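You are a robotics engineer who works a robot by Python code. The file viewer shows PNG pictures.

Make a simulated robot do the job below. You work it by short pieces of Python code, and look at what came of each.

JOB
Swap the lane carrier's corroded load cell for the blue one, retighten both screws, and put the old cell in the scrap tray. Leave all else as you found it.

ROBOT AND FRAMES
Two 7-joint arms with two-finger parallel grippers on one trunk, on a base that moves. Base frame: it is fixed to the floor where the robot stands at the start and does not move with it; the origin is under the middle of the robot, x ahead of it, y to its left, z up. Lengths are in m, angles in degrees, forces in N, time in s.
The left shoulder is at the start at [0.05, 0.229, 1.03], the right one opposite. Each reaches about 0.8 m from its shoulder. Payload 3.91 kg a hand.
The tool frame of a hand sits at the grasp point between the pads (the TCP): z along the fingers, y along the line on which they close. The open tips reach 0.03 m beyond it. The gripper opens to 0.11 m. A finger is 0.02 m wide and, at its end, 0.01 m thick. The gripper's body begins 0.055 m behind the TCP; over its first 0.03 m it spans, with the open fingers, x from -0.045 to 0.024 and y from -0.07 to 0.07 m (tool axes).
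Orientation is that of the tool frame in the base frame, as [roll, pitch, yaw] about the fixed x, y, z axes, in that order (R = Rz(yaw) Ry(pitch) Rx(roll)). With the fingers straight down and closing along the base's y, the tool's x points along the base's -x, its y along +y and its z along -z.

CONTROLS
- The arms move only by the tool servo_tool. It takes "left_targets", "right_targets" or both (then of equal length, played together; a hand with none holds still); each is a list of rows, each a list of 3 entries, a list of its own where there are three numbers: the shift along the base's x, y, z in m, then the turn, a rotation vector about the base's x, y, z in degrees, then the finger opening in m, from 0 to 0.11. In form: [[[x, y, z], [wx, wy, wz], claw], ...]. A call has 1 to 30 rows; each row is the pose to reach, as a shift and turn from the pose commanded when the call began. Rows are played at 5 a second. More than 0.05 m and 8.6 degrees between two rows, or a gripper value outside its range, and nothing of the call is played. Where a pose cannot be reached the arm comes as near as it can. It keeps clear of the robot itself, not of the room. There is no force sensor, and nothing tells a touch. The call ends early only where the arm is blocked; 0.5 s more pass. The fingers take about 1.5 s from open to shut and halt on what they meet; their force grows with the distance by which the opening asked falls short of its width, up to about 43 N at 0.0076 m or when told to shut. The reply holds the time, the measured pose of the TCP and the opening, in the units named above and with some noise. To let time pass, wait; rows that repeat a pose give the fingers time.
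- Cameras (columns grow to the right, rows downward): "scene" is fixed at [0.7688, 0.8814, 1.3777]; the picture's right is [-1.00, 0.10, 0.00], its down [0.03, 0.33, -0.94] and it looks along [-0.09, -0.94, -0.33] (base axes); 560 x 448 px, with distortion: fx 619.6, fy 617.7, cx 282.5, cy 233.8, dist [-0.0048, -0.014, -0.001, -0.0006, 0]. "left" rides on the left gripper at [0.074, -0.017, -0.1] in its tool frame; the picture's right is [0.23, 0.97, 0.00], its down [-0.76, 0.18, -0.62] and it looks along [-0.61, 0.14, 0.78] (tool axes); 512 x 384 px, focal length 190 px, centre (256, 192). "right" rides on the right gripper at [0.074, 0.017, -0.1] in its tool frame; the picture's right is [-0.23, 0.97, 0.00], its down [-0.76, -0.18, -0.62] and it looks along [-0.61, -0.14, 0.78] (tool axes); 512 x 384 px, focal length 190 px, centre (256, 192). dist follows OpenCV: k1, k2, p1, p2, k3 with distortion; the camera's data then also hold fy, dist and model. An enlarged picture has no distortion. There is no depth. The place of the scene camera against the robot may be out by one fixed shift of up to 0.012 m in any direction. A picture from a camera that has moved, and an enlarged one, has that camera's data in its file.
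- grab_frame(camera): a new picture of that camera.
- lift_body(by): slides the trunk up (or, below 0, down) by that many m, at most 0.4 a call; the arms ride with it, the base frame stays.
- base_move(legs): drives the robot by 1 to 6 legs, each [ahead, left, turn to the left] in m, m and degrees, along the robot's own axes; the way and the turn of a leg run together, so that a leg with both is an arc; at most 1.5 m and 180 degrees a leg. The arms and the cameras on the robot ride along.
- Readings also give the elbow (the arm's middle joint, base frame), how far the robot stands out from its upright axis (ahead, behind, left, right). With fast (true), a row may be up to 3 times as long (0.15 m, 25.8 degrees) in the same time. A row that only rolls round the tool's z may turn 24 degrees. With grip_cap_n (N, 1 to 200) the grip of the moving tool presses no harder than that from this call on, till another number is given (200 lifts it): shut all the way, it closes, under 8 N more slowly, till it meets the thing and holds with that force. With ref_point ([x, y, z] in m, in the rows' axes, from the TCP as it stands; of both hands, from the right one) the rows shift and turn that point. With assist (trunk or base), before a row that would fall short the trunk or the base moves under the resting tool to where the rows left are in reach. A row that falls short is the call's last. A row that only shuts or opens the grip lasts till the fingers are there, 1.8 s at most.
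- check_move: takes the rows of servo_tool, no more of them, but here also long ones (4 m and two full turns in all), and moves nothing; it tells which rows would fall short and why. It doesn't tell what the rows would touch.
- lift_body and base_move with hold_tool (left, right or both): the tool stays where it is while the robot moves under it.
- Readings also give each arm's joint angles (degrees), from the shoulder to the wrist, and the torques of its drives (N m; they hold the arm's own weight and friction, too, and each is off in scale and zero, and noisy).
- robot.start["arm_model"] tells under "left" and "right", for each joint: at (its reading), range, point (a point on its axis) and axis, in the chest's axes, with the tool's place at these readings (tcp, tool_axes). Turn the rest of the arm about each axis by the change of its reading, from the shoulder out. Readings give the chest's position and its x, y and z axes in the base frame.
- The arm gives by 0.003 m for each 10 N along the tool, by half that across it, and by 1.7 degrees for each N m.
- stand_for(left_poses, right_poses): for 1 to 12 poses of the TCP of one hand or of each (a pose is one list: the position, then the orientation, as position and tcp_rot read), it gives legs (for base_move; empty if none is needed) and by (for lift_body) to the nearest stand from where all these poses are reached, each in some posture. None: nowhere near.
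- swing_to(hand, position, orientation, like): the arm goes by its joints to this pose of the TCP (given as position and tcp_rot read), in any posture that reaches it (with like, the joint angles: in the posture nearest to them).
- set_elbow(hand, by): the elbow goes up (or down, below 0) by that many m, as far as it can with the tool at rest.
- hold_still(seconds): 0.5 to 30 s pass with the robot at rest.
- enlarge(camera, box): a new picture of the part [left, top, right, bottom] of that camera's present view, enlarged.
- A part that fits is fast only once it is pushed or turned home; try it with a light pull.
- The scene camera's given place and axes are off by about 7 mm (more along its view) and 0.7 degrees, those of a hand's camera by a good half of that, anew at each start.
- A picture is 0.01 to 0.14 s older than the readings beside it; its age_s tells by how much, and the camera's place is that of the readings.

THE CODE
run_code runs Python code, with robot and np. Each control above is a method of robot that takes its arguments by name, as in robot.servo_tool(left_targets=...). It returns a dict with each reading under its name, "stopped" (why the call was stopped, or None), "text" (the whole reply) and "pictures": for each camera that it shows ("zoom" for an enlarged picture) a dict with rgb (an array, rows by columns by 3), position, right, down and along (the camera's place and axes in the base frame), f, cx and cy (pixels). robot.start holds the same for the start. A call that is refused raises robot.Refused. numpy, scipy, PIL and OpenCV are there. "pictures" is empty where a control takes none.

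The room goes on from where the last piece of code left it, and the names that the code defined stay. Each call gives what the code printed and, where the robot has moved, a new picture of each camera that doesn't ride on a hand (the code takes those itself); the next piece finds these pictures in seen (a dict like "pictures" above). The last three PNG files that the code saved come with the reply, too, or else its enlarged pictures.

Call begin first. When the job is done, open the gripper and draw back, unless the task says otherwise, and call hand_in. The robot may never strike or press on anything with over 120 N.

Request:
begin()

```text
The code runs in /workdir/runs/start0.
time: 0.0
left_position: [0.3523, -0.0166, 1.1009]
left_tcp_rot: [180.0, 0.1, -180.0]
left_finger_gap: 0.1102
left_joint angles: [112.5, 7.4, -66.8, 87.4, -66.6, 115.2, -90.1]
left_joint torques: [12.36, 1.28, 5.63, -2.11, -0.03, -0.07, -0.11]
left_elbow: [0.3338, 0.2511, 1.1533]
right_position: [0.3742, -0.4384, 1.0442]
right_tcp_rot: [-180.0, -0.1, -180.0]
right_finger_gap: 0.1098
right_joint angles: [-5.7, 118.7, 19.4, 96.3, 120.1, -98.2, 14.9]
right_joint torques: [5.31, 13.59, 6.86, -1.65, 0.04, 0.1, -0.08]
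right_elbow: [0.0834, -0.4989, 1.1821]
trunk travel left (down, up): [-0.25, 0.253]
robot x, y, heading: [-0.002, 0.0023, -0.3]
stands out: [0.419, 0.295, 0.314, 0.565]
chest position: [0.001, 0.0001, 1.031]
chest axes: [[1.0, 0.0, 0.0], [0.0, 1.0, 0.0], [0.0, 0.0, 1.0]]
at 0 s; pictures: scene
```

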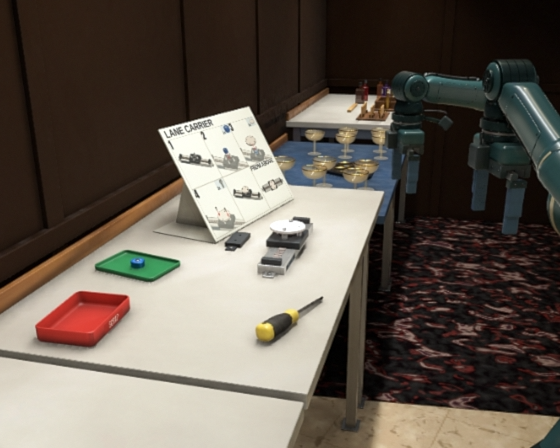

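```python
from PIL import Image
import json
def save(p,name):
    Image.fromarray(np.asarray(p['rgb']).astype('uint8')).save(name)
print(robot.start.keys())
print(robot.start['arm_model'])
r=robot.enlarge(camera='scene',box=[150,100,300,250]); save(r['pictures']['zoom'],'a.png')
r=robot.enlarge(camera='scene',box=[215,195,335,291]); save(r['pictures']['zoom'],'b.png')
print(r['text'])
a=robot.grab_frame(camera='left');b=robot.grab_frame(camera='right')
print(a['text'])
Image.fromarray(np.hstack([a['pictures']['left']['rgb'],b['pictures']['right']['rgb']]).astype('uint8')).save('c.png')
```

```text
dict_keys(['stopped', 'text', 'time', 'left_position', 'left_tcp_rot', 'left_finger_gap', 'left_joint angles', 'left_joint torques', 'left_elbow', 'right_position', 'right_tcp_rot', 'right_finger_gap', 'right_joint angles', 'right_joint torques', 'right_elbow', 'trunk travel left (down, up)', 'robot x, y, heading', 'stands out', 'chest position', 'chest axes', 'pictures', 'arm_model'])
{'left': {'at': [112.47, 7.43, -66.84, 87.44, -66.62, 115.16, -90.06], 'range': [[-66.0, 170.0], [-23.0, 147.0], [-147.0, 147.0], [2.0, 144.0], [-164.0, 164.0], [-115.0, 115.0], [-172.0, 172.0]], 'point': [[0.05, 0.1646, 0.0], [0.05, 0.229, 0.0], [0.1352, 0.241, 0.0352], [0.3333, 0.2509, 0.1257], [0.3517, 0.1674, 0.1737], [0.3518, -0.0172, 0.2605], [0.3518, -0.0172, 0.2055]], 'axis': [[0.0, -1.0, 0.0], [-0.3822, 0.0, 0.9241], [-0.9163, -0.1294, -0.379], [0.3984, -0.3899, -0.8302], [-0.0006, 0.905, -0.4253], [1.0, 0.0012, 0.0013], [-0.0013, 0.0002, 1.0]], 'slides': [False, False, False, False, False, False, False], 'tcp': [0.352, -0.0173, 0.0705], 'tool_axes': [[-1.0, -0.0002, -0.0013], [-0.0002, 1.0, -0.0002], [0.0013, -0.0002, -1.0]]}, 'right': {'at': [-5.71, 118.74, 19.36, 96.27, 120.13, -98.16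, 14.87], 'range': [[-66.0, 170.0], [-23.0, 147.0], [-147.0, 147.0], [2.0, 144.0], [-164.0, 164.0], [-115.0, 115.0], [-172.0, 172.0]], 'point': [[0.05, -0.1646, 0.0], [0.05, -0.229, 0.0], [0.0544, -0.3105, 0.0445], [0.0842, -0.4976, 0.1522], [0.1791, -0.4903, 0.1758], [0.3742, -0.4385, 0.2048], [0.3743, -0.4385, 0.1498]], 'axis': [[0.0, -1.0, 0.0], [-0.995, 0.0, 0.0995], [0.0478, -0.8769, 0.4784], [-0.2476, 0.4536, 0.8561], [0.9567, 0.2542, 0.142], [0.2568, -0.9665, 0.0], [0.0001, 0.0, -1.0]], 'slides': [False, False, False, False, False, False, False], 'tcp': [0.3743, -0.4385, 0.0148], 'tool_axes': [[-1.0, -0.0003, -0.0001], [-0.0003, 1.0, 0.0], [0.0001, 0.0, -1.0]]}}
4.62 times; it has an f, cx and cy of its own
taken
at 0 s; pictures: a.png, b.png, c.png
```

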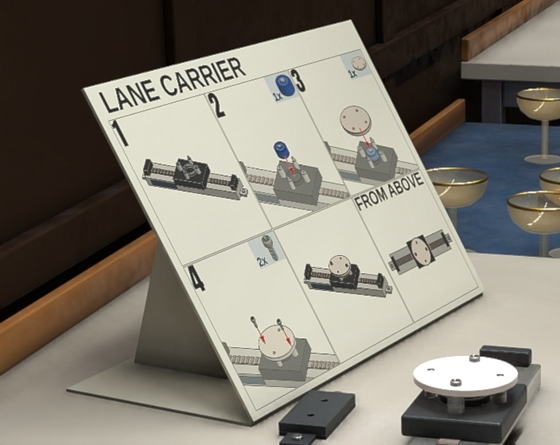

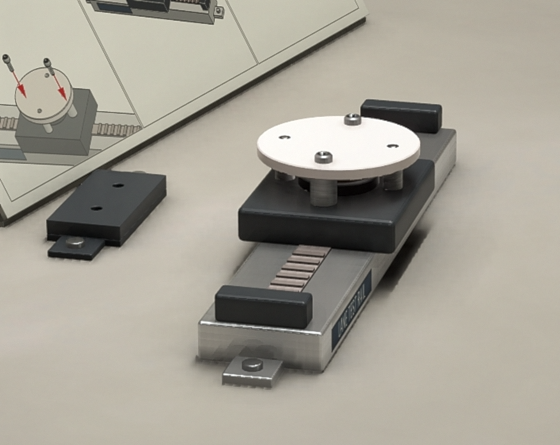

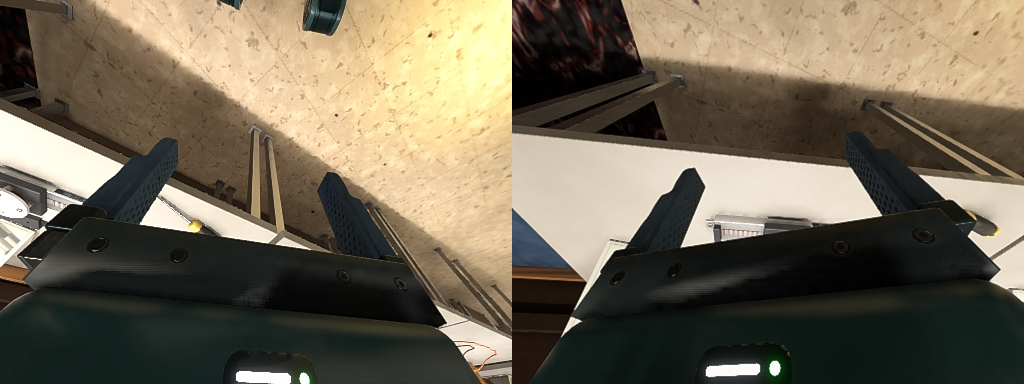

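```python
r=robot.enlarge(camera='scene',box=[165,112,270,182]); save(r['pictures']['zoom'],'a.png')
r=robot.enlarge(camera='scene',box=[190,160,295,240]); save(r['pictures']['zoom'],'b.png')
r1=robot.enlarge(camera='scene',box=[20,235,190,360]); 
r2=robot.enlarge(camera='scene',box=[240,280,340,355]); 
print(r1['pictures']['zoom']['rgb'].shape,r2['pictures']['zoom']['rgb'].shape)
Image.fromarray(np.vstack([r1['pictures']['zoom']['rgb'],r2['pictures']['zoom']['rgb']]).astype('uint8')).save('c.png')
print({k:v for k,v in r2['pictures']['zoom'].items() if k!='rgb'})
print({k:v for k,v in a['pictures']['left'].items() if k!='rgb'})
print({k:v for k,v in robot.start['pictures']['scene'].items() if k!='rgb'})
```

```text
(445, 560, 3) (445, 560, 3)
{'position': array([0.7688, 0.8814, 1.3777]), 'right': array([-0.9954,  0.0962,  0.    ]), 'down': array([ 0.0322,  0.333 , -0.9424]), 'along': array([-0.0907, -0.938 , -0.3345]), 'f': 3465.3, 'cx': 237.8, 'cy': -247.2, 'age_s': 0.102}
{'position': array([ 0.2786, -0.0335,  1.2012]), 'right': array([-0.2275,  0.9738, -0.0012]), 'down': array([0.7607, 0.1785, 0.6241]), 'along': array([ 0.6079,  0.141 , -0.7814]), 'f': 190.1, 'cx': 256.0, 'cy': 192.0, 'age_s': 0.093}
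{'position': array([0.7688, 0.8814, 1.3777]), 'right': array([-0.9954,  0.0962,  0.    ]), 'down': array([ 0.0322,  0.333 , -0.9424]), 'along': array([-0.0907, -0.938 , -0.3345]), 'f': 619.6, 'cx': 282.5, 'cy': 233.8, 'fy': 617.7, 'dist': array([-0.0048, -0.014 , -0.001 , -0.0006,  0.    ]), 'model': 'radial', 'age_s': 0.102}
at 0 s; pictures: a.png, b.png, c.png
```

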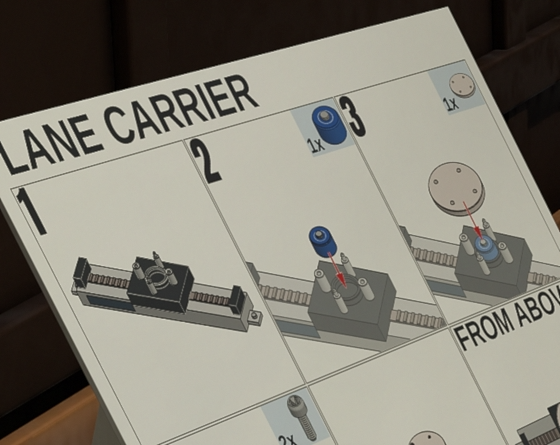

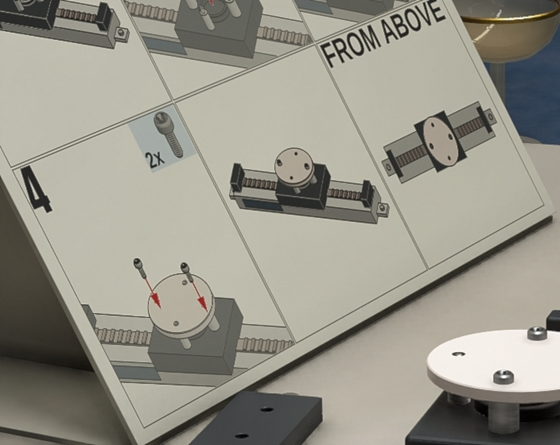

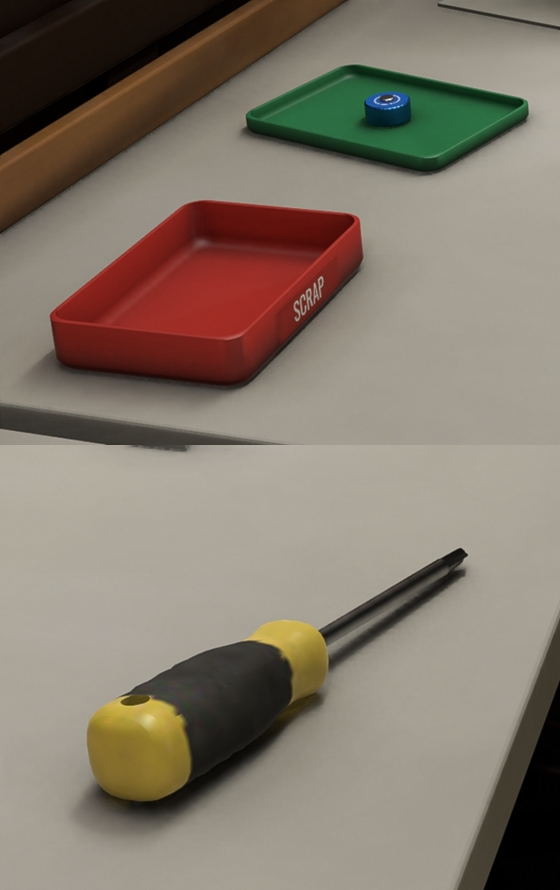

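```python
import time, cv2
from scipy.spatial.transform import Rotation as Rot
np.set_printoptions(precision=4,suppress=True)
def ray(p,u,v):
    if 'dist' in p:
        K=np.array([[p['f'],0,p['cx']],[0,p['fy'],p['cy']],[0,0,1]])
        x,y=cv2.undistortPoints(np.array([[[u,v]]],float),K,np.array(p['dist']))[0,0]
    else:
        x=(u-p['cx'])/p['f'];y=(v-p['cy'])/p['f']
    d=np.array(p['along'])+x*np.array(p['right'])+y*np.array(p['down'])
    return np.array(p['position']),d/np.linalg.norm(d)
def onz(p,u,v,z):
    o,d=ray(p,u,v);return o+d*(z-o[2])/d[2]
def tri(obs):
    A=np.zeros((3,3));b=np.zeros(3);rs=[]
    for p,u,v in obs:
        o,d=ray(p,u,v);M=np.eye(3)-np.outer(d,d);A+=M;b+=M@o;rs.append((o,M))
    X=np.linalg.solve(A,b)
    return X,[float(np.linalg.norm(M@(X-o))) for o,M in rs]
def proj(p,X):
    d=np.array(X)-p['position'];z=d@p['along']
    return np.array([p['cx']+p['f']*(d@p['right'])/z,p['cy']+p.get('fy',p['f'])*(d@p['down'])/z])
S0=robot.start['pictures']['scene'];L0=a['pictures']['left'];R0=b['pictures']['right']
print(tri([(S0,268,276),(R0,300,227)]))
print(tri([(S0,265,332),(R0,475,228),(L0,198,228)]))
print(tri([(S0,322,298),(L0,158,195)]))
for z in (0.84,0.86):
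  for n,uv in dict(fe1=(384,191),fe2=(309,398),scrap=(85,325),green=(138,268),sd=(268,338),tip=(322,301),car=(268,277),car2=(305,228),blk=(238,246),sign1=(215,242),sign2=(295,197)).items():
    print(z,n,onz(S0,*uv,z))
```

```text
(array([ 0.6801, -0.3955,  0.8253]), [0.0032566796784703565, 0.0032566796784700516])
(array([ 0.6964, -0.0723,  0.8732]), [0.017764146560648595, 0.023609512208971402, 0.02370731375428776])
(array([ 0.5922, -0.1851,  0.8677]), [0.004361288104686674, 0.004361288104686754])
0.84 fe1 [ 0.2574 -1.0066  0.84  ]
0.84 fe2 [0.6542 0.1049 0.84  ]
0.84 scrap [ 1.0315 -0.1619  0.84  ]
0.84 green [ 0.9679 -0.4283  0.84  ]
0.84 sd [ 0.7013 -0.0817  0.84  ]
0.84 tip [ 0.5834 -0.2204  0.84  ]
0.84 car [ 0.6813 -0.3499  0.84  ]
0.84 car2 [ 0.5589 -0.6668  0.84  ]
0.84 blk [ 0.7405 -0.5474  0.84  ]
0.84 sign1 [ 0.7969 -0.5814  0.84  ]
0.84 sign2 [ 0.5511 -0.9651  0.84  ]
0.86 fe1 [ 0.2764 -0.9364  0.86  ]
0.86 fe2 [0.6584 0.1338 0.86  ]
0.86 scrap [ 1.0217 -0.1231  0.86  ]
0.86 green [ 0.9605 -0.3796  0.86  ]
0.86 sd [ 0.7038 -0.0459  0.86  ]
0.86 tip [ 0.5903 -0.1794  0.86  ]
0.86 car [ 0.6846 -0.3041  0.86  ]
0.86 car2 [ 0.5667 -0.6092  0.86  ]
0.86 blk [ 0.7416 -0.4943  0.86  ]
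0.86 sign1 [ 0.7959 -0.527   0.86  ]
0.86 sign2 [ 0.5592 -0.8964  0.86  ]
at 0 s; pictures: none, as the robot has not moved
```

```python
last={}
def upd(r):
    global last
    last=r
    if r.get('stopped'): print('STOPPED:',r['stopped'])
    return r
r=upd(robot.lift_body(by=0.15))
r=upd(robot.base_move(legs=[[0,0,-19.4],[0.2,-0.2,0]]))
print(r['text'])
a=robot.grab_frame(camera='left');b=robot.grab_frame(camera='right')
print(a.keys())
Image.fromarray(np.hstack([a['pictures']['left']['rgb'],b['pictures']['right']['rgb']]).astype('uint8')).save('c.png')
```

```text
time: 6.0
left_position: [0.4503, -0.3877, 1.2511]
left_tcp_rot: [179.9, 0.1, 160.9]
left_finger_gap: 0.1102
left_joint angles: [112.5, 7.5, -66.9, 87.5, -66.6, 115.1, -90.0]
left_joint torques: [12.58, 1.09, 5.76, -2.12, -0.09, -0.15, -0.08]
left_elbow: [0.5219, -0.1291, 1.3051]
right_position: [0.3346, -0.7931, 1.1956]
right_tcp_rot: [-180.0, 0.0, 160.9]
right_finger_gap: 0.1098
right_joint angles: [-5.8, 118.7, 19.4, 96.3, 120.1, -98.2, 14.9]
right_joint torques: [5.54, 13.36, 6.75, -1.37, -0.08, 0.15, -0.02]
right_elbow: [0.0434, -0.7558, 1.3326]
trunk travel left (down, up): [-0.4, 0.103]
robot x, y, heading: [0.1218, -0.2598, -19.1]
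stands out: [0.419, 0.295, 0.315, 0.565]
chest position: [0.1246, -0.2565, 1.18]
chest axes: [[0.9447, -0.3278, 0.0006], [0.3278, 0.9447, -0.0005], [-0.0004, 0.0007, 1.0]]
dict_keys(['stopped', 'text', 'taken', 'pictures'])
at 6 s; pictures: scene, c.png
```

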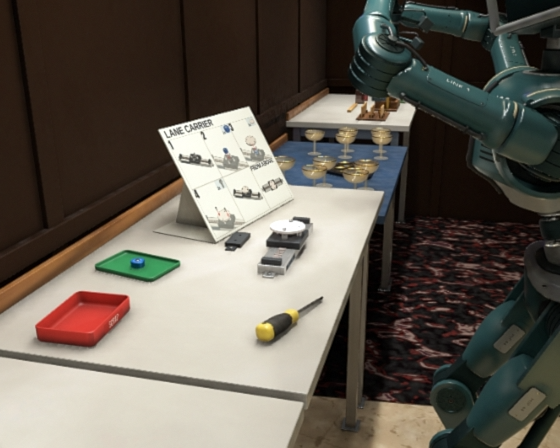

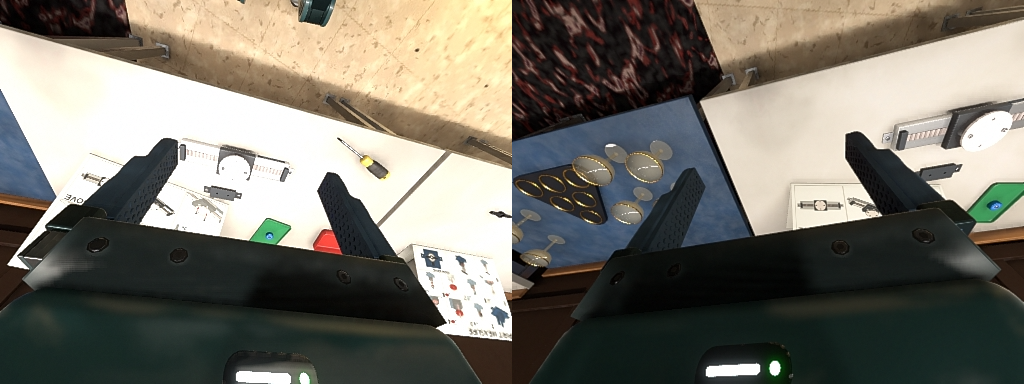

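```python
def E2R(e): return Rot.from_euler('xyz',e,degrees=True).as_matrix()
def R2E(R): return Rot.from_matrix(R).as_euler('xyz',degrees=True)
def RV(v): return Rot.from_rotvec(np.array(v,float),degrees=True).as_matrix()
def rvec(R): return Rot.from_matrix(R).as_rotvec(degrees=True)
def Rz(a): return RV([0,0,a])
def Rx(a): return RV([a,0,0])
def Ry(a): return RV([0,a,0])
HD=-19.3
D0=np.diag([-1.,1,-1])
def Rdown(yaw=0,tilt=0): # yaw relative to the table heading; tilt>0: fingers point forward
    return Rz(HD+yaw)@Ry(-tilt)@D0
TU=Rz(HD)
def W(u,v,z): return TU@np.array([u,v,z],float)
def T(p): return TU.T@np.array(p,float)
def meas(h,r=None):
    r=r or last
    return np.array(r[h+'_position']),E2R(r[h+'_tcp_rot'])
cmd={};claw={'left':0.11,'right':0.11}
def sync(h=None):
    for k in ([h] if h else ['left','right']): cmd[k]=meas(k)
sync()
def interp(p0,R0,p1,R1,step,astep):
    rv=rvec(R1@R0.T)
    n=max(1,int(np.ceil(max(np.linalg.norm(p1-p0)/step,np.linalg.norm(rv)/astep)-1e-9)))
    return [(p0+(p1-p0)*k/n,RV(rv*k/n)@R0) for k in range(1,n+1)]
def play(h,poses,cl=None,**kw):
    # poses: list of (p,R) or (p,R,claw), absolute
    i=0
    while i<len(poses):
        p0,R0=cmd[h];rows=[];chunk=[]
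        for q in poses[i:i+30]:
            rv=rvec(q[1]@R0.T)
            if rows and np.linalg.norm(rv)>170: break
            c=q[2] if len(q)>2 else (claw[h] if cl is None else cl)
            rows.append([(q[0]-p0).tolist(),rv.tolist(),float(c)]);chunk.append(q)
        r=upd(robot.servo_tool(**{h+'_targets':rows},**kw))
        claw[h]=rows[-1][2]
        if r['stopped']:
            print(r['text'][:600]);sync(h);return False
        cmd[h]=(np.array(chunk[-1][0]),np.array(chunk[-1][1]));i+=len(chunk)
    return True
def move(h,p=None,R=None,cl=None,step=0.03,astep=7,**kw):
    p0,R0=cmd[h]
    p=p0 if p is None else np.array(p,float);R=R0 if R is None else R
    return play(h,interp(p0,R0,p,R,step,astep),cl,**kw)
def rel(h,d,**kw): return move(h,cmd[h][0]+np.array(d,float),**kw)
def chk(h,p,R):
    p0,R0=cmd[h]
    return robot.check_move(**{h+'_targets':[[(np.array(p)-p0).tolist(),rvec(R@R0.T).tolist(),claw[h]]]})['text']
def st(h):
    p,R=meas(h)
    print(h,'T',T(p),'err mm',(p-cmd[h][0])*1000,'rot err',rvec(R@cmd[h][1].T).round(2),'gap',last[h+'_finger_gap'],'q',last[h+'_joint angles'])
def grab(c): return robot.grab_frame(camera=c)['pictures'][c]
def zoom(c,box): return robot.enlarge(camera=c,box=[int(round(x)) for x in box])['pictures']['zoom']
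def zoomat(c,X,k=6,p=None):
    p=p or grab(c);u,v=proj(p,X);H,Wd=p['rgb'].shape[:2]
    w=Wd/k;h=H/k
    l=min(max(u-w/2,0),Wd-w);t=min(max(v-h/2,0),H-h)
    return zoom(c,[l,t,l+w,t+h])
def show(ps,name='a.png',cols=2):
    ims=[np.asarray(p['rgb'] if isinstance(p,dict) else p).astype('uint8') for p in ps]
    H=max(i.shape[0] for i in ims);Wd=max(i.shape[1] for i in ims)
    cols=min(cols,len(ims));rows=(len(ims)+cols-1)//cols
    out=np.zeros((H*rows,Wd*cols,3),'uint8')
    for k,i in enumerate(ims): out[(k//cols)*H:(k//cols)*H+i.shape[0],(k%cols)*Wd:(k%cols)*Wd+i.shape[1]]=i
    Image.fromarray(out).save(name)
L1=a['pictures']['left'];R1=b['pictures']['right']
X,e=tri([(S0,288,228),(L1,234,168),(R1,987-512,131)]);print(T(X),e)
X,e=tri([(S0,137,261),(L1,270,236),(R1,995-512,206)]);print(T(X),e)
X,e=tri([(S0,322,298),(L1,338,139)]);print(T(X),e)
X,e=tri([(S0,215,243),(L1,228,204)]);print(T(X),e)
print(T(cmd['left'][0]),T(cmd['right'][0]))
print(chk('left',W(0.74,-0.33,1.1),Rdown(0,0)))
print(chk('right',W(0.74,-0.33,1.1),Rdown(0,0)))
```

```text
[ 0.7437 -0.2249  0.9194] [0.005382911335938547, 0.007955011738808986, 0.005703064514421498]
[ 1.0364 -0.0439  0.8792] [0.004570909743552861, 0.0079593052770101, 0.003946984702351691]
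[0.6234 0.0237 0.8674] [0.00678503104189304, 0.006785031041893035]
[ 0.9264 -0.2269  0.8637] [0.0050256311310273825, 0.005025631131027524]
[ 0.5531 -0.2171  1.2511] [ 0.5779 -0.6379  1.1956]
left hand would fall short: row 1 (row 1: joint 2 at its end (1 is at the shoulder); short by 0.018 m and 0.0 degrees; no clear posture reaches the last pose from here; it does with the base 0.1 m ahead and 0.0 to the left; it does with the tool turned by [-14.0, -7.0, 0.0] degrees about the base axes; with assist the robot looks for a place from which the rows are in reach)
right hand would fall short: row 1 (row 1: joint 1, 2 at its end (1 is at the shoulder); short by 0.049 m and 0.0 degrees; another posture of the arm reaches the last pose; with assist the robot looks for a place from which the rows are in reach)
at 6 s; pictures: scene
```

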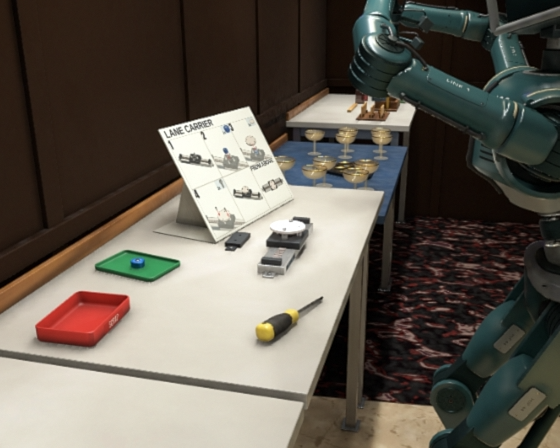

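```python
S=seen['scene']
def onv(p,u,v,vv):
    o,d=ray(p,u,v);o=T(o);d=T(d);return o+d*(vv-o[1])/d[1]
for uv in [(467,160),(472,285),(432,385),(433,420),(500,230)]:
    print(uv,onv(S,*uv,-0.2),onv(S,*uv,-0.1))
for uv in [(384,191),(309,398),(340,310)]: print(T(onz(S,*uv,0.862)))
AM=robot.start['arm_model']
def fk(h,q):
    m=AM[h];p=np.array(m['tcp']);R=np.array(m['tool_axes']).T
    pts=[np.array(x) for x in m['point']]
    el=pts[3].copy()
    for j in range(6,-1,-1):
        Rj=RV(np.array(m['axis'][j])/np.linalg.norm(m['axis'][j])*(q[j]-m['at'][j]))
        p=pts[j]+Rj@(p-pts[j]);R=Rj@R
        if j<3: el=pts[j]+Rj@(el-pts[j])
    return p,R,el
def chest(): return np.array(last['chest position']),np.array(last['chest axes']).T
for h in ('left','right'):
    p,R,el=fk(h,last[h+'_joint angles']);c,C=chest()
    print(c+C@p,last[h+'_position'],R2E(C@R),c+C@el)
    pts=np.array(AM[h]['point']);print(np.linalg.norm(pts[3]-pts[1]),np.linalg.norm(pts[5]-pts[3]))
from scipy.optimize import least_squares
def ik(h,p,R,q0,c=None,C=None,margin=3):
    if c is None: c,C=chest()
    pl=C.T@(p-c);Rl=C.T@R
    rg=np.array(AM[h]['range']);lo=rg[:,0]+margin;hi=rg[:,1]-margin
    def f(q):
        a,B,_=fk(h,q);return np.r_[(a-pl)*1000,rvec(B@Rl.T)*3,(q-q0)*0.002]
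    s=least_squares(f,np.clip(q0,lo+.01,hi-.01),bounds=(lo,hi))
    return s.x,np.linalg.norm(s.fun[:6]),c+C@fk(h,s.x)[2]
```

```text
(467, 160) [ 0.3646 -0.2     1.0993] [ 0.37  -0.1    1.121]
(472, 285) [ 0.3277 -0.2     0.8254] [ 0.336  -0.1     0.8684]
(432, 385) [ 0.3912 -0.2     0.5633] [ 0.3946 -0.1     0.6266]
(433, 420) [ 0.3812 -0.2     0.4676] [ 0.3853 -0.1     0.5384]
(500, 230) [ 0.2846 -0.2     0.9553] [ 0.2962 -0.1     0.9881]
[ 0.5699 -0.7852  0.862 ]
[0.5766 0.3468 0.862 ]
[0.5766 0.0596 0.862 ]
[ 0.4516 -0.388   1.2506] [0.4503, -0.3877, 1.2511] [-179.951     0.1365  160.9644] [ 0.5217 -0.1283  1.3059]
0.31070724162787067 0.3006507941117069
[ 0.3344 -0.7934  1.1947] [0.3346, -0.7931, 1.1956] [-179.9658   -0.0592  160.8875] [ 0.0411 -0.7542  1.3323]
0.3106130068107258 0.3005986859585384
at 6 s; pictures: none, as the robot has not moved
```

```python
r=upd(robot.base_move(legs=[[0.12,0,0]]));sync()
r=upd(robot.lift_body(by=0.06));sync()
print(r['text'])
print(chk('left',W(0.78,-0.225,1.08),Rdown(0,0)))
print(chk('left',W(0.76,-0.225,0.95),Rdown(0,0)))
print(chk('right',W(0.76,-0.225,1.1),Rdown(0,0)))
```

```text
time: 8.8
left_position: [0.5646, -0.4272, 1.3096]
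left_tcp_rot: [179.9, 0.1, 160.9]
left_finger_gap: 0.1102
left_joint angles: [112.2, 7.5, -66.8, 87.8, -66.8, 115.0, -89.9]
left_joint torques: [12.82, 0.57, 6.07, -2.4, 0.06, 0.05, -0.15]
left_elbow: [0.6368, -0.1682, 1.3704]
right_position: [0.4471, -0.8337, 1.2536]
right_tcp_rot: [-180.0, 0.0, 160.9]
right_finger_gap: 0.1098
right_joint angles: [-5.7, 118.6, 19.2, 96.5, 120.0, -98.0, 14.9]
right_joint torques: [5.34, 14.16, 7.51, -1.8, 0.19, 0.01, -0.1]
right_elbow: [0.1525, -0.792, 1.3927]
trunk travel left (down, up): [-0.46, 0.043]
robot x, y, heading: [0.2398, -0.2956, -18.9]
stands out: [0.42, 0.295, 0.315, 0.566]
chest position: [0.2396, -0.2958, 1.241]
chest axes: [[0.9447, -0.3278, -0.0002], [0.3278, 0.9447, 0.0001], [0.0002, -0.0002, 1.0]]
every row is in reach
every row is in reach
right hand would fall short: row 1 (row 1: joint 1, 2 at its end (1 is at the shoulder); short by 0.092 m and 0.0 degrees; another posture of the arm reaches the last pose; with assist the robot looks for a place from which the rows are in reach)
at 9 s; pictures: scene
```

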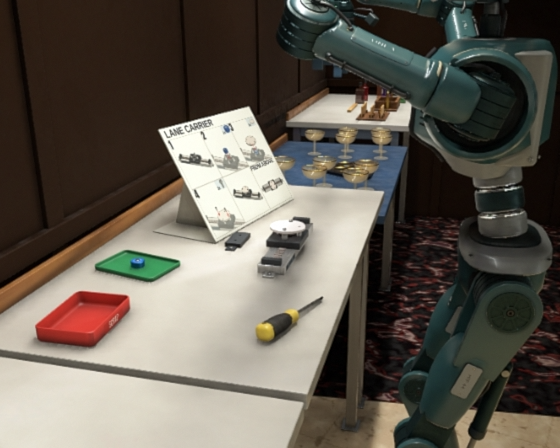

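```python
move('left',W(0.77,-0.225,1.06),Rdown(0,0));st('left')
A=grab('left')
Az=zoomat('left',W(0.744,-0.225,0.92),3.5,A)
Ab=zoomat('left',W(0.86,-0.2,0.88),5,A)
show([A,Az,Ab])
```

```text
left T [ 0.7696 -0.2251  1.0615] err mm [-0.361   0.0513  1.5   ] rot err [ 0.06 -0.13  0.2 ] gap 0.1102 q [95.2, 9.6, -94.8, 86.4, -84.7, 86.4, -103.6]
at 11 s; pictures: scene, a.png
```

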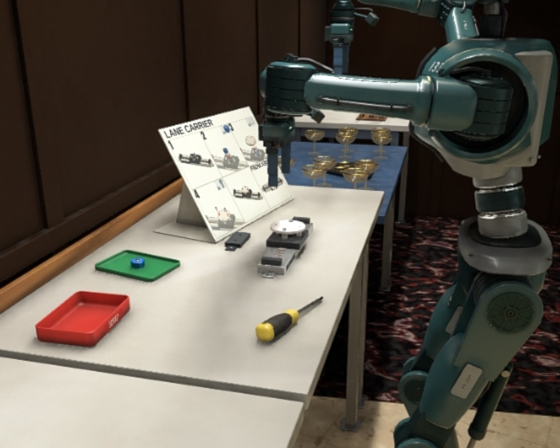

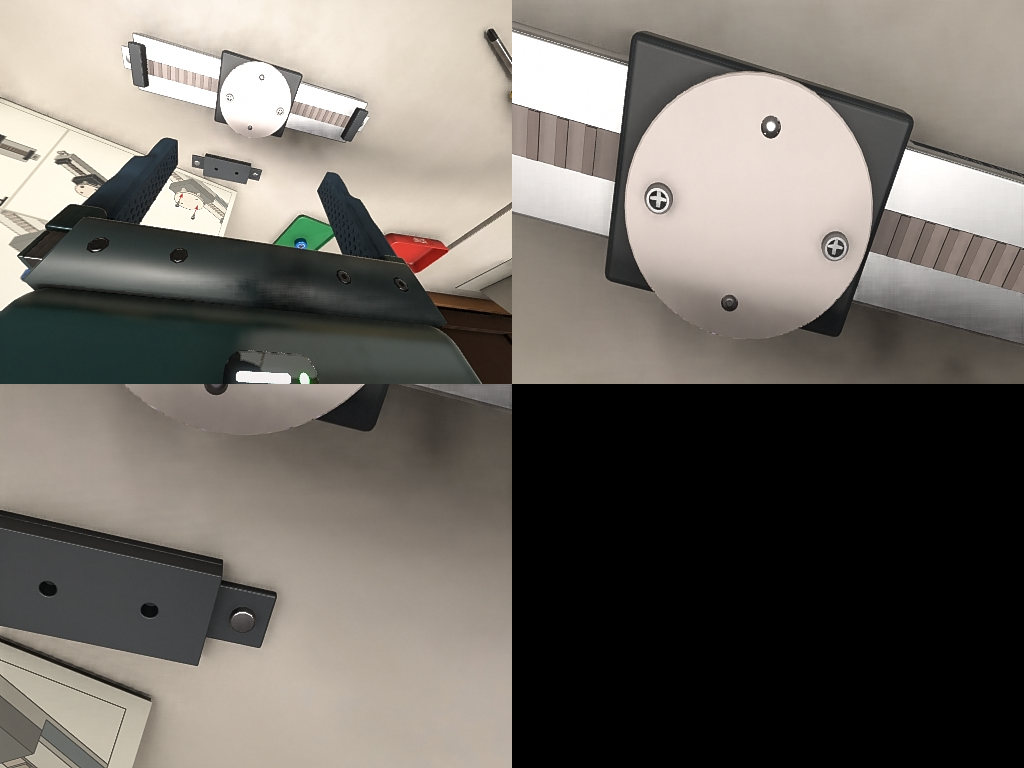

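```python
t0=time.time()
P=[grab('left') for i in range(8)]
print(time.time()-t0)
print(np.array([np.r_[p['position'],p['along'],p['right']] for p in P]))
for i in range(6):
    r=upd(robot.hold_still(seconds=0.5));print(r['left_position'],r['left_tcp_rot'],r['left_joint angles'],r['left_joint torques'],r['chest position'])
print(cmd['left'][0],R2E(cmd['left'][1]))
```

```text
6.81960391998291
[[ 0.5776 -0.4583  1.1612  0.6192 -0.066  -0.7825  0.1056  0.9944 -0.0004]
 [ 0.5776 -0.4583  1.1612  0.6192 -0.066  -0.7825  0.1056  0.9944 -0.0004]
 [ 0.5776 -0.4583  1.1612  0.6192 -0.066  -0.7825  0.1056  0.9944 -0.0004]
 [ 0.5776 -0.4583  1.1612  0.6192 -0.066  -0.7825  0.1056  0.9944 -0.0004]
 [ 0.5776 -0.4583  1.1612  0.6192 -0.066  -0.7825  0.1056  0.9944 -0.0004]
 [ 0.5776 -0.4583  1.1612  0.6192 -0.066  -0.7825  0.1056  0.9944 -0.0004]
 [ 0.5776 -0.4583  1.1612  0.6192 -0.066  -0.7825  0.1056  0.9944 -0.0004]
 [ 0.5776 -0.4583  1.1612  0.6192 -0.066  -0.7825  0.1056  0.9944 -0.0004]]
[0.652, -0.4669, 1.0615] [179.9, 0.1, 160.9] [95.2, 9.6, -94.8, 86.4, -84.7, 86.4, -103.6] [14.35, 0.38, 6.55, -0.87, -0.04, -0.05, -0.1] [0.2394, -0.2956, 1.241]
[0.652, -0.4668, 1.0615] [179.9, 0.1, 160.9] [95.2, 9.6, -94.8, 86.4, -84.7, 86.4, -103.6] [14.52, -0.05, 6.71, -0.91, -0.04, -0.04, -0.09] [0.2394, -0.2956, 1.241]
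[0.652, -0.4668, 1.0615] [179.9, 0.1, 160.9] [95.2, 9.6, -94.8, 86.4, -84.7, 86.4, -103.6] [14.63, -0.3, 6.59, -1.01, -0.05, -0.05, -0.1] [0.2394, -0.2956, 1.241]
[0.652, -0.4668, 1.0615] [179.9, 0.1, 160.9] [95.2, 9.6, -94.8, 86.4, -84.7, 86.4, -103.6] [14.45, -0.23, 6.61, -0.84, -0.04, -0.06, -0.11] [0.2394, -0.2956, 1.241]
[0.652, -0.4668, 1.0615] [179.9, 0.1, 160.9] [95.2, 9.6, -94.8, 86.4, -84.7, 86.4, -103.6] [14.58, -0.2, 6.62, -0.83, -0.04, -0.06, -0.1] [0.2394, -0.2956, 1.241]
[0.652, -0.4668, 1.0615] [179.9, 0.1, 160.9] [95.2, 9.6, -94.8, 86.4, -84.7, 86.4, -103.6] [14.7, -0.1, 6.57, -0.9, -0.04, -0.04, -0.13] [0.2394, -0.2956, 1.241]
[ 0.6524 -0.4669  1.06  ] [-180.     0.   160.7]
at 14 s; pictures: scene
```

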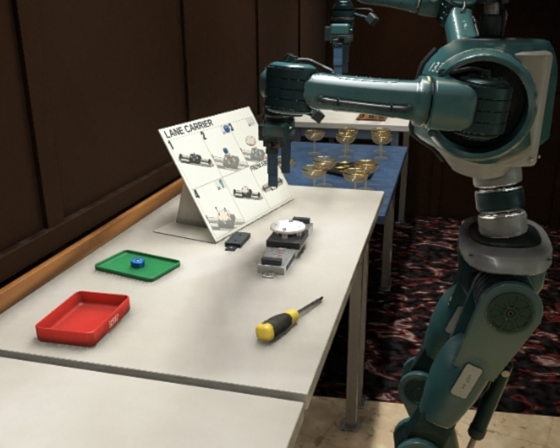

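```python
def goto(h,p=None,R=None,cl=None,fix=1,tol=0.0004,**kw):
    p=cmd[h][0].copy() if p is None else np.array(p,float);R=cmd[h][1].copy() if R is None else R
    ok=move(h,p,R,cl,**kw)
    if not ok: return False
    for i in range(fix):
        pm,Rm=meas(h)
        if np.linalg.norm(pm-p)<tol and np.linalg.norm(rvec(Rm@R.T))<0.15: break
        if np.linalg.norm(pm-p)>0.01: print('large error',pm-p);break
        sync(h);ok=move(h,p,R)
    return ok
PC=W(0.744,-0.225,0.92)
views=[]
def view(c,X=PC,k=3):
    p=grab(c);z=zoomat(c,X,k,p);z['tool']=meas(c);z['cam']=c;z['full']=p;return z
for yaw,z,du,dv in [(0,1.06,0.02,0),(-55,1.0,0,0),(0,1.0,0,0),(90,1.0,0,0),(180,1.0,0,0),(250,1.0,0,0),(135,1.06,0,0)]:
    goto('left',W(0.744+du,-0.225+dv,z),Rdown(yaw),astep=8.4);st('left')
    views.append(view('left',k=3 if z>1.03 else 2.6))
show(views[:4],'a.png');show(views[4:],'b.png')
```

```text
left T [ 0.7624 -0.2256  1.0601] err mm [-1.6982 -0.0318  0.1   ] rot err [ 0.06 -0.13 -0.2 ] gap 0.1102 q [95.2, 9.9, -94.8, 88.1, -84.9, 86.2, -102.7]
left T [ 0.7429 -0.223   0.999 ] err mm [-0.4222  2.2579 -1.    ] rot err [-0.15  0.17 -0.2 ] gap 0.1102 q [90.0, 10.9, -98.9, 92.4, -90.1, 80.8, -153.8]
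left T [ 0.7449 -0.2253  1.0004] err mm [ 0.7778 -0.5421  0.4   ] rot err [ 0.32 -0.   -0.  ] gap 0.1102 q [89.8, 10.2, -98.5, 91.5, -90.4, 81.8, -98.7]
left T [ 0.7431 -0.2261  1.0003] err mm [-1.2222 -0.7421  0.3   ] rot err [ 0.06 -0.13 -0.4 ] gap 0.1102 q [89.6, 10.2, -98.8, 91.8, -90.8, 81.3, -8.7]
left T [ 0.7431 -0.2244  0.999 ] err mm [-0.6222  0.8579 -1.    ] rot err [-0.   -0.32  0.  ] gap 0.1102 q [89.5, 10.3, -98.8, 92.2, -91.2, 81.2, 81.8]
left T [ 0.7442 -0.2263  1.0008] err mm [-0.2222 -1.3421  0.8   ] rot err [ 0.11 -0.34 -0.1 ] gap 0.1102 q [89.3, 10.0, -98.6, 91.6, -91.2, 81.5, 151.4]
left T [ 0.7427 -0.2232  1.0595] err mm [-0.6222  2.1579 -0.5   ] rot err [-0.27 -0.13 -0.3 ] gap 0.1102 q [93.6, 11.4, -92.8, 93.5, -86.8, 87.5, 36.6]
at 33 s; pictures: scene, a.png, b.png
```

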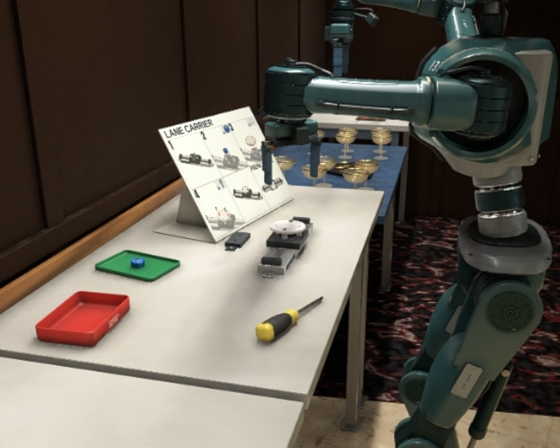

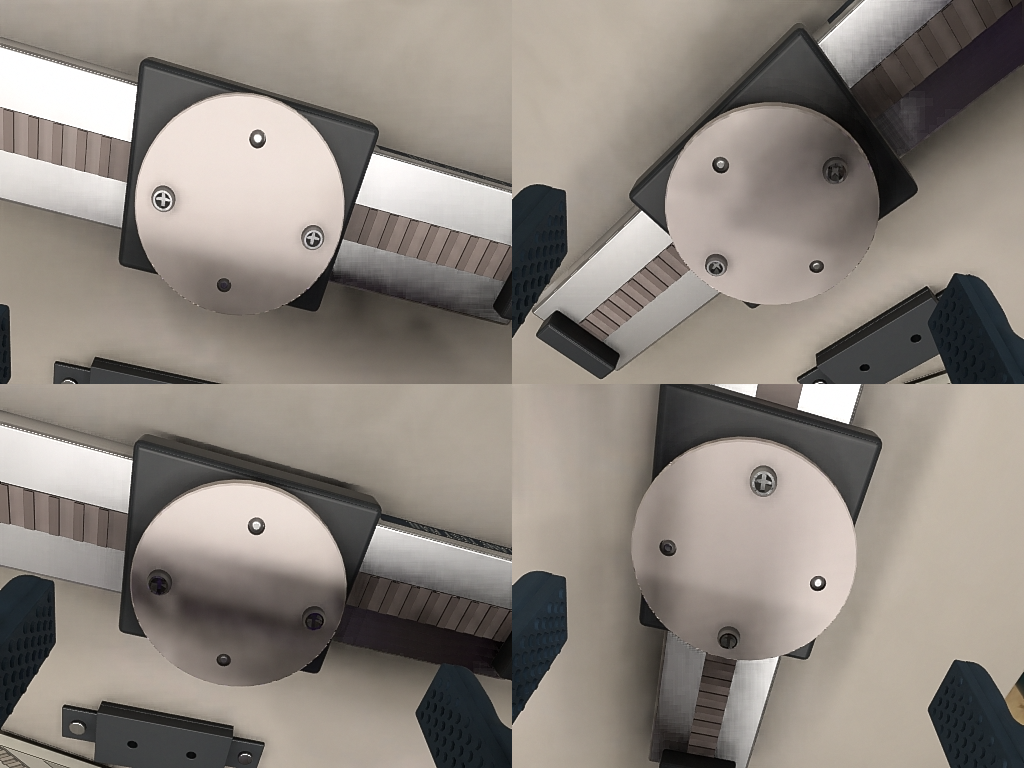

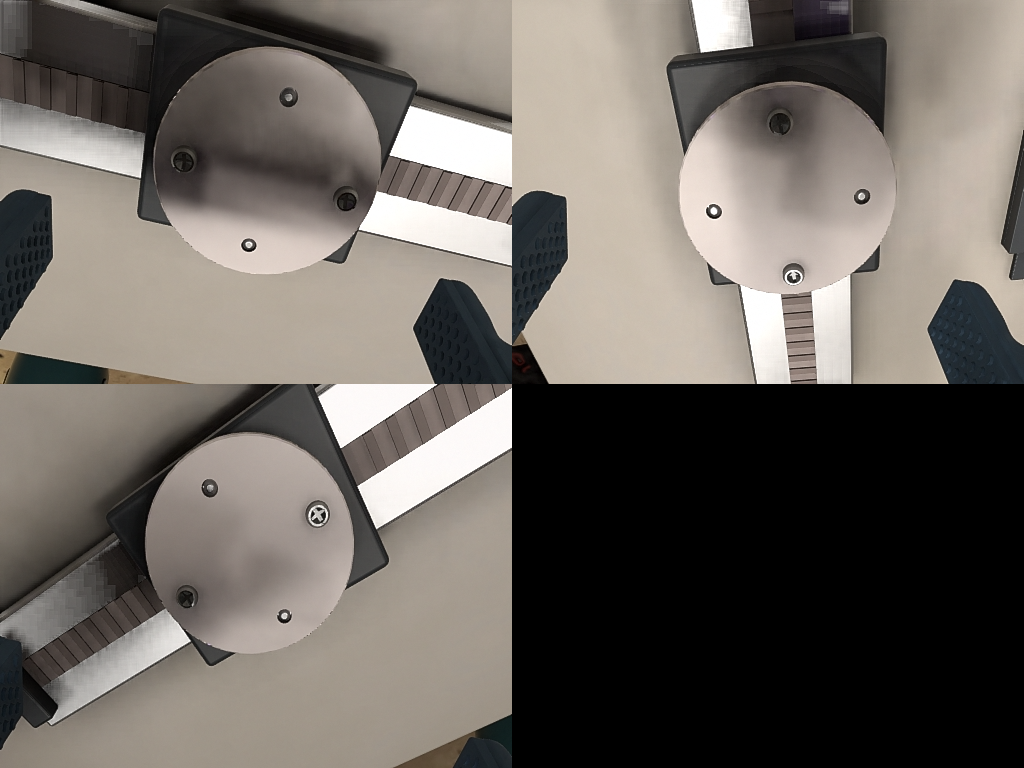

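```python
def crop(p,u,v,r=20,s=6):
    im=np.asarray(p['rgb']).astype('uint8')
    M=np.array([[s,0,-(u-r)*s],[0,s,-(v-r)*s]],float)
    return cv2.warpAffine(im,M,(2*r*s,2*r*s),flags=cv2.INTER_CUBIC)
def cross(im,u,v,c=(255,0,0),r=6):
    im=np.ascontiguousarray(im);u=int(round(u));v=int(round(v))
    cv2.line(im,(u-r,v),(u+r,v),c,1);cv2.line(im,(u,v-r),(u,v+r),c,1);return im
def blob(p,u,v,r=13):
    g=cv2.cvtColor(np.asarray(p['rgb']).astype('uint8'),cv2.COLOR_RGB2GRAY).astype(float)
    # radial edge search, then ellipse fit
    from scipy.ndimage import map_coordinates
    for it in range(3):
        pts=[]
        for a in np.linspace(0,2*np.pi,48,endpoint=False):
            rr=np.arange(r*0.35,r,0.1);pr=map_coordinates(g,[v+rr*np.sin(a),u+rr*np.cos(a)],order=3 if False else 1)
            d=np.gradient(np.convolve(np.pad(pr,5,'edge'),np.ones(11)/11,'valid'))
            k=np.argmax(d);pts.append([u+rr[k]*np.cos(a),v+rr[k]*np.sin(a)])
        pts=np.array(pts,np.float32)
        e=cv2.fitEllipse(pts);u,v=e[0]
    return u,v,e[1]
# order: screw A (right, -v), screw B (left, +v), pin near, pin far
picks=[[(163,199),(313,238),(258,138),(224,285)],
[(204,267),(323,171),(208,165),(305,267)],
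[(158,199),(315,237),(256,142),(224,276)],
[(251,98),(216,255),(306,199),(156,164)],
[(346,200),(183,161),(249,245),(289,97)],
[(281,275),(268,123),(202,211),(350,197)],
[(318,131),(186,214),(285,232),(209,104)]]
ims=[];pk=[]
for z,pp in zip(views,picks):
    q=list(pp)
    for j in (2,3):
        u,v,e=blob(z,*pp[j]);q[j]=(u,v)
    pk.append(q)
for j in range(4):
    for z,q in zip(views,pk): ims.append(cross(crop(z,*q[j],r=18,s=4),72,72))
show(ims,'a.png',7)
for j in range(4):
    X,e=tri([(z,*q[j]) for z,q in zip(views,pk)]);print(T(X),np.array(e)*1000)
```

```text
[ 0.7517 -0.2587  0.9278] [1.2576 1.6167 0.8571 1.7239 1.4188 1.9959 1.4572]
[ 0.7528 -0.1987  0.9281] [1.4277 1.8391 0.4853 1.7658 1.4867 1.8555 1.8217]
[ 0.7243 -0.2283  0.9251] [1.5797 1.8619 0.8923 1.6504 1.4407 1.8198 1.6489]
[ 0.7802 -0.2293  0.9251] [1.4759 1.5338 0.7306 1.5696 1.6347 2.0547 1.8052]
at 33 s; pictures: a.png
```

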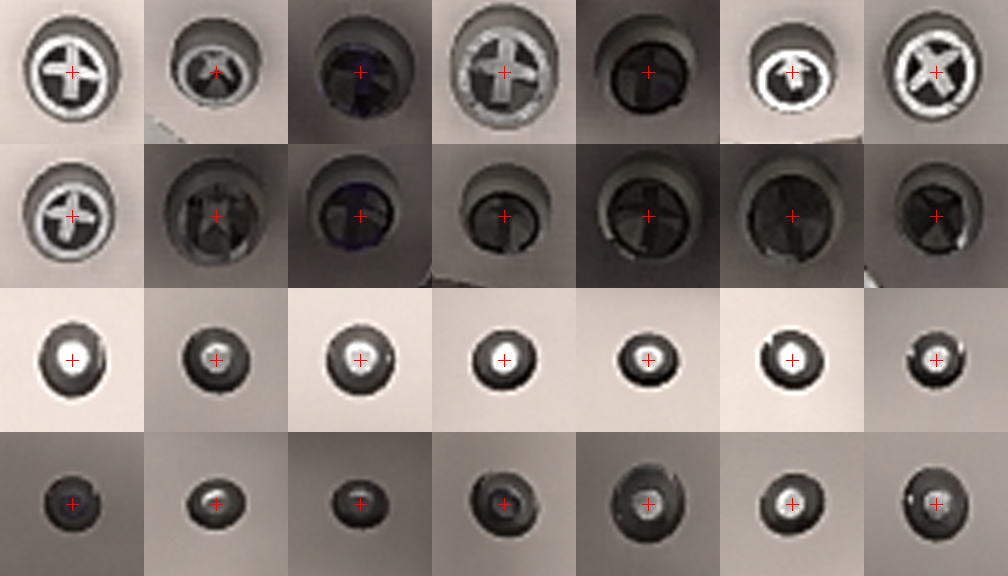

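```python
CAL={'left':np.zeros(6),'right':np.zeros(6)}
def fixp(p,c=None,cal=None):
    c=c or p['cam'];cal=CAL[c] if cal is None else cal
    Rc=np.array([p['right'],p['down'],p['along']]).T
    U,_,Vt=np.linalg.svd(Rc);Rc=U@Vt
    R2=Rc@RV(cal[3:]);q=dict(p)
    q['position']=np.array(p['position'])+Rc@cal[:3]/1000
    q['right'],q['down'],q['along']=R2.T
    return q
def ba(obs,X0,cams=('left',),prior=(3,0.4),sig=0.3):
    # obs: (pic, idx, u, v, w); residuals in mm at the point
    n=len(X0)
    def f(x):
        cal={c:x[6*i:6*i+6] for i,c in enumerate(cams)};X=x[6*len(cams):].reshape(n,3)/1000
        res=[];cache={}
        for p,j,u,v,w in obs:
            if id(p) not in cache: cache[id(p)]=fixp(p,cal=cal.get(p['cam']))
            q=cache[id(p)];dz=(X[j]-q['position'])@q['along']
            res+=list((proj(q,X[j])-[u,v])*dz/q['f']*1000*w/sig)
        for c in cams: res+=list(cal[c][:3]/prior[0])+list(cal[c][3:]/prior[1])
        return np.array(res)
    s=least_squares(f,np.r_[np.concatenate([CAL[c] for c in cams]),np.array(X0).ravel()*1000])
    cov=np.linalg.inv(s.jac.T@s.jac)
    return s.x[:6*len(cams)].reshape(-1,6),s.x[6*len(cams):].reshape(n,3)/1000,s.fun[:2*len(obs)].reshape(-1,2)*sig,np.sqrt(np.diag(cov))
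obs=[(z,j,*q[j],1 if j>1 else 0.5) for z,q in zip(views,pk) for j in range(4)]
X0=[tri([(z,*q[j]) for z,q in zip(views,pk)])[0] for j in range(4)]
cal,X,res,sd=ba(obs,X0)
print(cal,sd);print([T(x) for x in X]);print(res.reshape(7,8).round(2))
```

```text
[[ 1.0894 -0.1407 -1.2822  0.162   0.2205 -0.3079]] [0.7949 2.0986 2.433  0.2197 0.2801 0.259  0.3066 0.3713 3.2644 0.3027
 0.3154 3.2841 0.2149 0.18   3.2393 0.2995 0.2571 3.2286]
[array([ 0.7521, -0.2593,  0.9249]), array([ 0.7527, -0.1981,  0.9253]), array([ 0.7239, -0.2285,  0.9221]), array([ 0.7809, -0.2291,  0.9221])]
[[-0.24 -0.03 -0.02  0.01 -0.12 -0.36 -0.13 -0.01]
 [ 0.06 -0.33  0.13  0.05  0.4  -0.11  0.06 -0.4 ]
 [-0.29  0.1  -0.51 -0.2  -0.62  0.05 -0.74  0.11]
 [ 0.06  0.22  0.09  0.36  0.05  0.37  0.15  0.42]
 [-0.09  0.04 -0.01 -0.09 -0.09  0.05  0.03 -0.  ]
 [ 0.24  0.01  0.11 -0.21  0.33 -0.19  0.49 -0.28]
 [-0.02  0.02  0.13  0.11  0.15  0.12  0.23  0.2 ]]
at 33 s; pictures: none, as the robot has not moved
```

```python
CAL['left']=cal[0].copy();FX=X.copy()
move('left',W(0.744,-0.225,1.03),Rdown(0),astep=8.4);st('left')
def e(h):
    p,R=meas(h);return np.r_[T(p-cmd[h][0])*1000,T(rvec(R@cmd[h][1].T))].round(2)
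for i in range(2):
    upd(robot.hold_still(seconds=0.7));print('hold',e('left'))
for d in [(1,0,0)]*3+[(-1,0,0)]*3+[(0,1,0)]*3+[(0,-1,0)]*3+[(0,0,1)]*3+[(0,0,-1)]*3+[(0,0,0)]*2:
    rel('left',W(*d)/1000);print(d,e('left'),last['time'])
```

```text
left T [ 0.7439 -0.2237  1.0299] err mm [ 0.3778  1.2579 -0.1   ] rot err [-0.03 -0.09 -0.3 ] gap 0.1102 q [89.6, 11.1, -93.7, 92.9, -90.7, 86.2, -98.7]
hold [-0.15  1.28  0.   -0.   -0.1  -0.  ]
hold [-0.12  1.18  0.   -0.   -0.1  -0.  ]
(1, 0, 0) [-0.46  1.73  0.2  -0.   -0.1  -0.  ] 38.6
(1, 0, 0) [-0.92  1.08 -0.9  -0.   -0.1  -0.  ] 39.1
(1, 0, 0) [-1.92  1.08 -0.9  -0.   -0.1  -0.  ] 39.4
(-1, 0, 0) [-1.01  1.04 -0.9  -0.   -0.1  -0.  ] 39.7
(-1, 0, 0) [-0.78  1.73 -1.6  -0.   -0.1  -0.  ] 40.1
(-1, 0, 0) [-1.77  1.67 -0.4  -0.   -0.1  -0.  ] 40.5
(0, 1, 0) [-1.4   1.43 -0.7  -0.   -0.1  -0.  ] 41.0
(0, 1, 0) [-1.46  2.11  0.5  -0.   -0.1  -0.  ] 41.5
(0, 1, 0) [-1.01  2.54 -0.1  -0.   -0.1  -0.  ] 42.0
(0, -1, 0) [-0.66  1.64 -0.2  -0.   -0.1  -0.  ] 42.5
(0, -1, 0) [-0.56  2.04 -1.4  -0.   -0.1  -0.  ] 42.9
(0, -1, 0) [-1.29  1.2  -0.5  -0.   -0.1  -0.  ] 43.3
(0, 0, 1) [-1.13  0.73 -0.8  -0.   -0.1  -0.  ] 43.7
(0, 0, 1) [-1.17  1.45  0.6  -0.   -0.1  -0.  ] 44.2
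(0, 0, 1) [-1.49  1.76 -0.5  -0.   -0.1  -0.  ] 44.7
(0, 0, -1) [-1.31  2.46 -1.9  -0.   -0.1  -0.  ] 45.3
(0, 0, -1) [-1.13  2.85  0.5  -0.   -0.1  -0.  ] 45.8
(0, 0, -1) [-0.12  2.99 -0.4  -0.   -0.1  -0.  ] 46.3
(0, 0, 0) [-0.12  2.99 -0.4  -0.   -0.1  -0.  ] 46.6
(0, 0, 0) [-0.21  2.95 -0.4  -0.   -0.1  -0.  ] 46.9
at 47 s; pictures: scene
```

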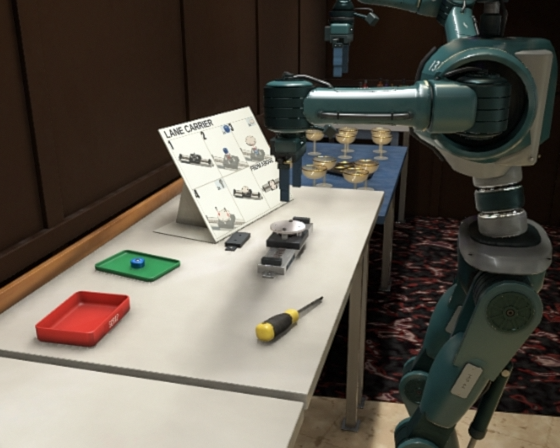

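```python
def camR(p):
    Rc=np.array([p['right'],p['down'],p['along']]).T
    U,_,Vt=np.linalg.svd(Rc);return U@Vt
MLOG={'left':[],'right':[]}
def logm(c,p,tool):
    pt,Rt=tool;MLOG[c].append((Rt.T@(p['position']-pt),Rt.T@camR(p)))
for z in views: logm('left',z,z['tool'])
c0=None
for d in [(0,0,0)]+[(1,0,0)]*3+[(-1,0,0)]*3+[(0,1,0)]*3+[(0,-1,0)]*3+[(0,0,1)]*3+[(0,0,-1)]*3:
    rel('left',W(*d)/1000);p=grab('left');logm('left',p,meas('left'))
    if c0 is None: c0=p['position']-cmd['left'][0]
    pf,Rf,_=fk('left',last['left_joint angles']);c,C=chest()
    print(d,e('left')[:3],(T(p['position']-cmd['left'][0]-c0)*1000).round(2),(T(c+C@pf-cmd['left'][0])*1000).round(2),last['chest position'])
o=np.array([m[0] for m in MLOG['left']]);print(o.mean(0)*1000,o.std(0)*1000)
Rm=Rot.from_matrix(np.array([m[1] for m in MLOG['left']]));print(Rm.mean().as_matrix(),(Rm*Rm.mean().inv()).as_rotvec(degrees=True).std(0))
```

```text
(0, 0, 0) [-0.21  2.95 -0.4 ] [0. 0. 0.] [-0.48  1.25 -0.82] [0.2382, -0.297, 1.2431]
(1, 0, 0) [-1.17  2.54 -0.3 ] [-0.82  0.38  0.8 ] [ 0.02  2.14 -0.83] [0.2382, -0.297, 1.2431]
(1, 0, 0) [-1.11  3.13 -1.1 ] [0.42 0.95 0.3 ] [-0.24  2.33 -0.84] [0.2382, -0.297, 1.2431]
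(1, 0, 0) [-0.76  1.69 -0.2 ] [ 0.17 -0.27 -0.3 ] [-0.51  1.39 -0.85] [0.2382, -0.297, 1.2431]
(-1, 0, 0) [-1.65  1.35 -0.6 ] [-1.16 -0.87  0.4 ] [-1.11  1.03 -0.84] [0.2382, -0.297, 1.2431]
(-1, 0, 0) [-0.66  2.3  -0.7 ] [-0.5  -1.42  0.1 ] [-0.85  0.84 -0.83] [0.2382, -0.297, 1.2431]
(-1, 0, 0) [-0.5   1.37 -0.6 ] [-1.07 -0.59 -0.3 ] [-0.39  0.72 -0.82] [0.2382, -0.297, 1.2431]
(0, 1, 0) [-1.43  0.89 -1.2 ] [-1.8 -1.  -0.2] [-1.55  0.01 -0.81] [0.2382, -0.297, 1.2431]
(0, 1, 0) [-1.52  1.66 -0.3 ] [-1.98 -0.89  0.  ] [-0.98  1.06 -0.17] [0.2382, -0.297, 1.2431]
(0, 1, 0) [-1.06  1.78 -0.5 ] [-0.08  0.26  0.2 ] [-0.07  1.03 -0.18] [0.2382, -0.297, 1.2431]
(0, -1, 0) [0.12 2.13 1.  ] [-0.61  0.65  1.1 ] [-0.21  1.15 -0.18] [0.2382, -0.2971, 1.2431]
(0, -1, 0) [-0.05  2.11  0.9 ] [0.23 0.77 1.3 ] [ 0.42  1.74 -0.18] [0.2382, -0.2971, 1.2431]
(0, -1, 0) [-1.76  0.72 -0.3 ] [-0.57 -0.2   0.5 ] [-0.49  1.53 -0.18] [0.2382, -0.297, 1.2431]
(0, 0, 1) [-0.29  1.97 -0.6 ] [-1.19 -0.84  0.6 ] [-0.38  1.08 -0.62] [0.2382, -0.2971, 1.2431]
(0, 0, 1) [-0.59  1.02 -0.7 ] [-0.47 -0.48  1.1 ] [-0.34  1.09 -0.41] [0.2382, -0.297, 1.2431]
(0, 0, 1) [-0.52  2.63 -1.  ] [-1.13 -0.71  0.4 ] [-0.27  1.02 -0.21] [0.2382, -0.297, 1.2431]
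(0, 0, -1) [-1.46  1.99 -0.3 ] [-0.65 -0.86  1.3 ] [-0.34  1.37  0.23] [0.2382, -0.297, 1.2431]
(0, 0, -1) [-0.39  2.57 -0.3 ] [-0.59  1.07  0.2 ] [-0.41  1.17 -0.62] [0.2382, -0.297, 1.2431]
(0, 0, -1) [-1.05  2.02 -1.1 ] [-0.82 -0.39 -1.1 ] [-0.48  1.25 -0.82] [0.2382, -0.297, 1.2431]
[ 73.5171 -16.6397 -99.677 ] [0.6616 0.7013 0.75  ]
[[ 0.2259 -0.7619 -0.6071]
 [ 0.9742  0.1769  0.1404]
 [ 0.0005 -0.6231  0.7821]] [0.0558 0.0518 0.0894]
at 56 s; pictures: scene
```

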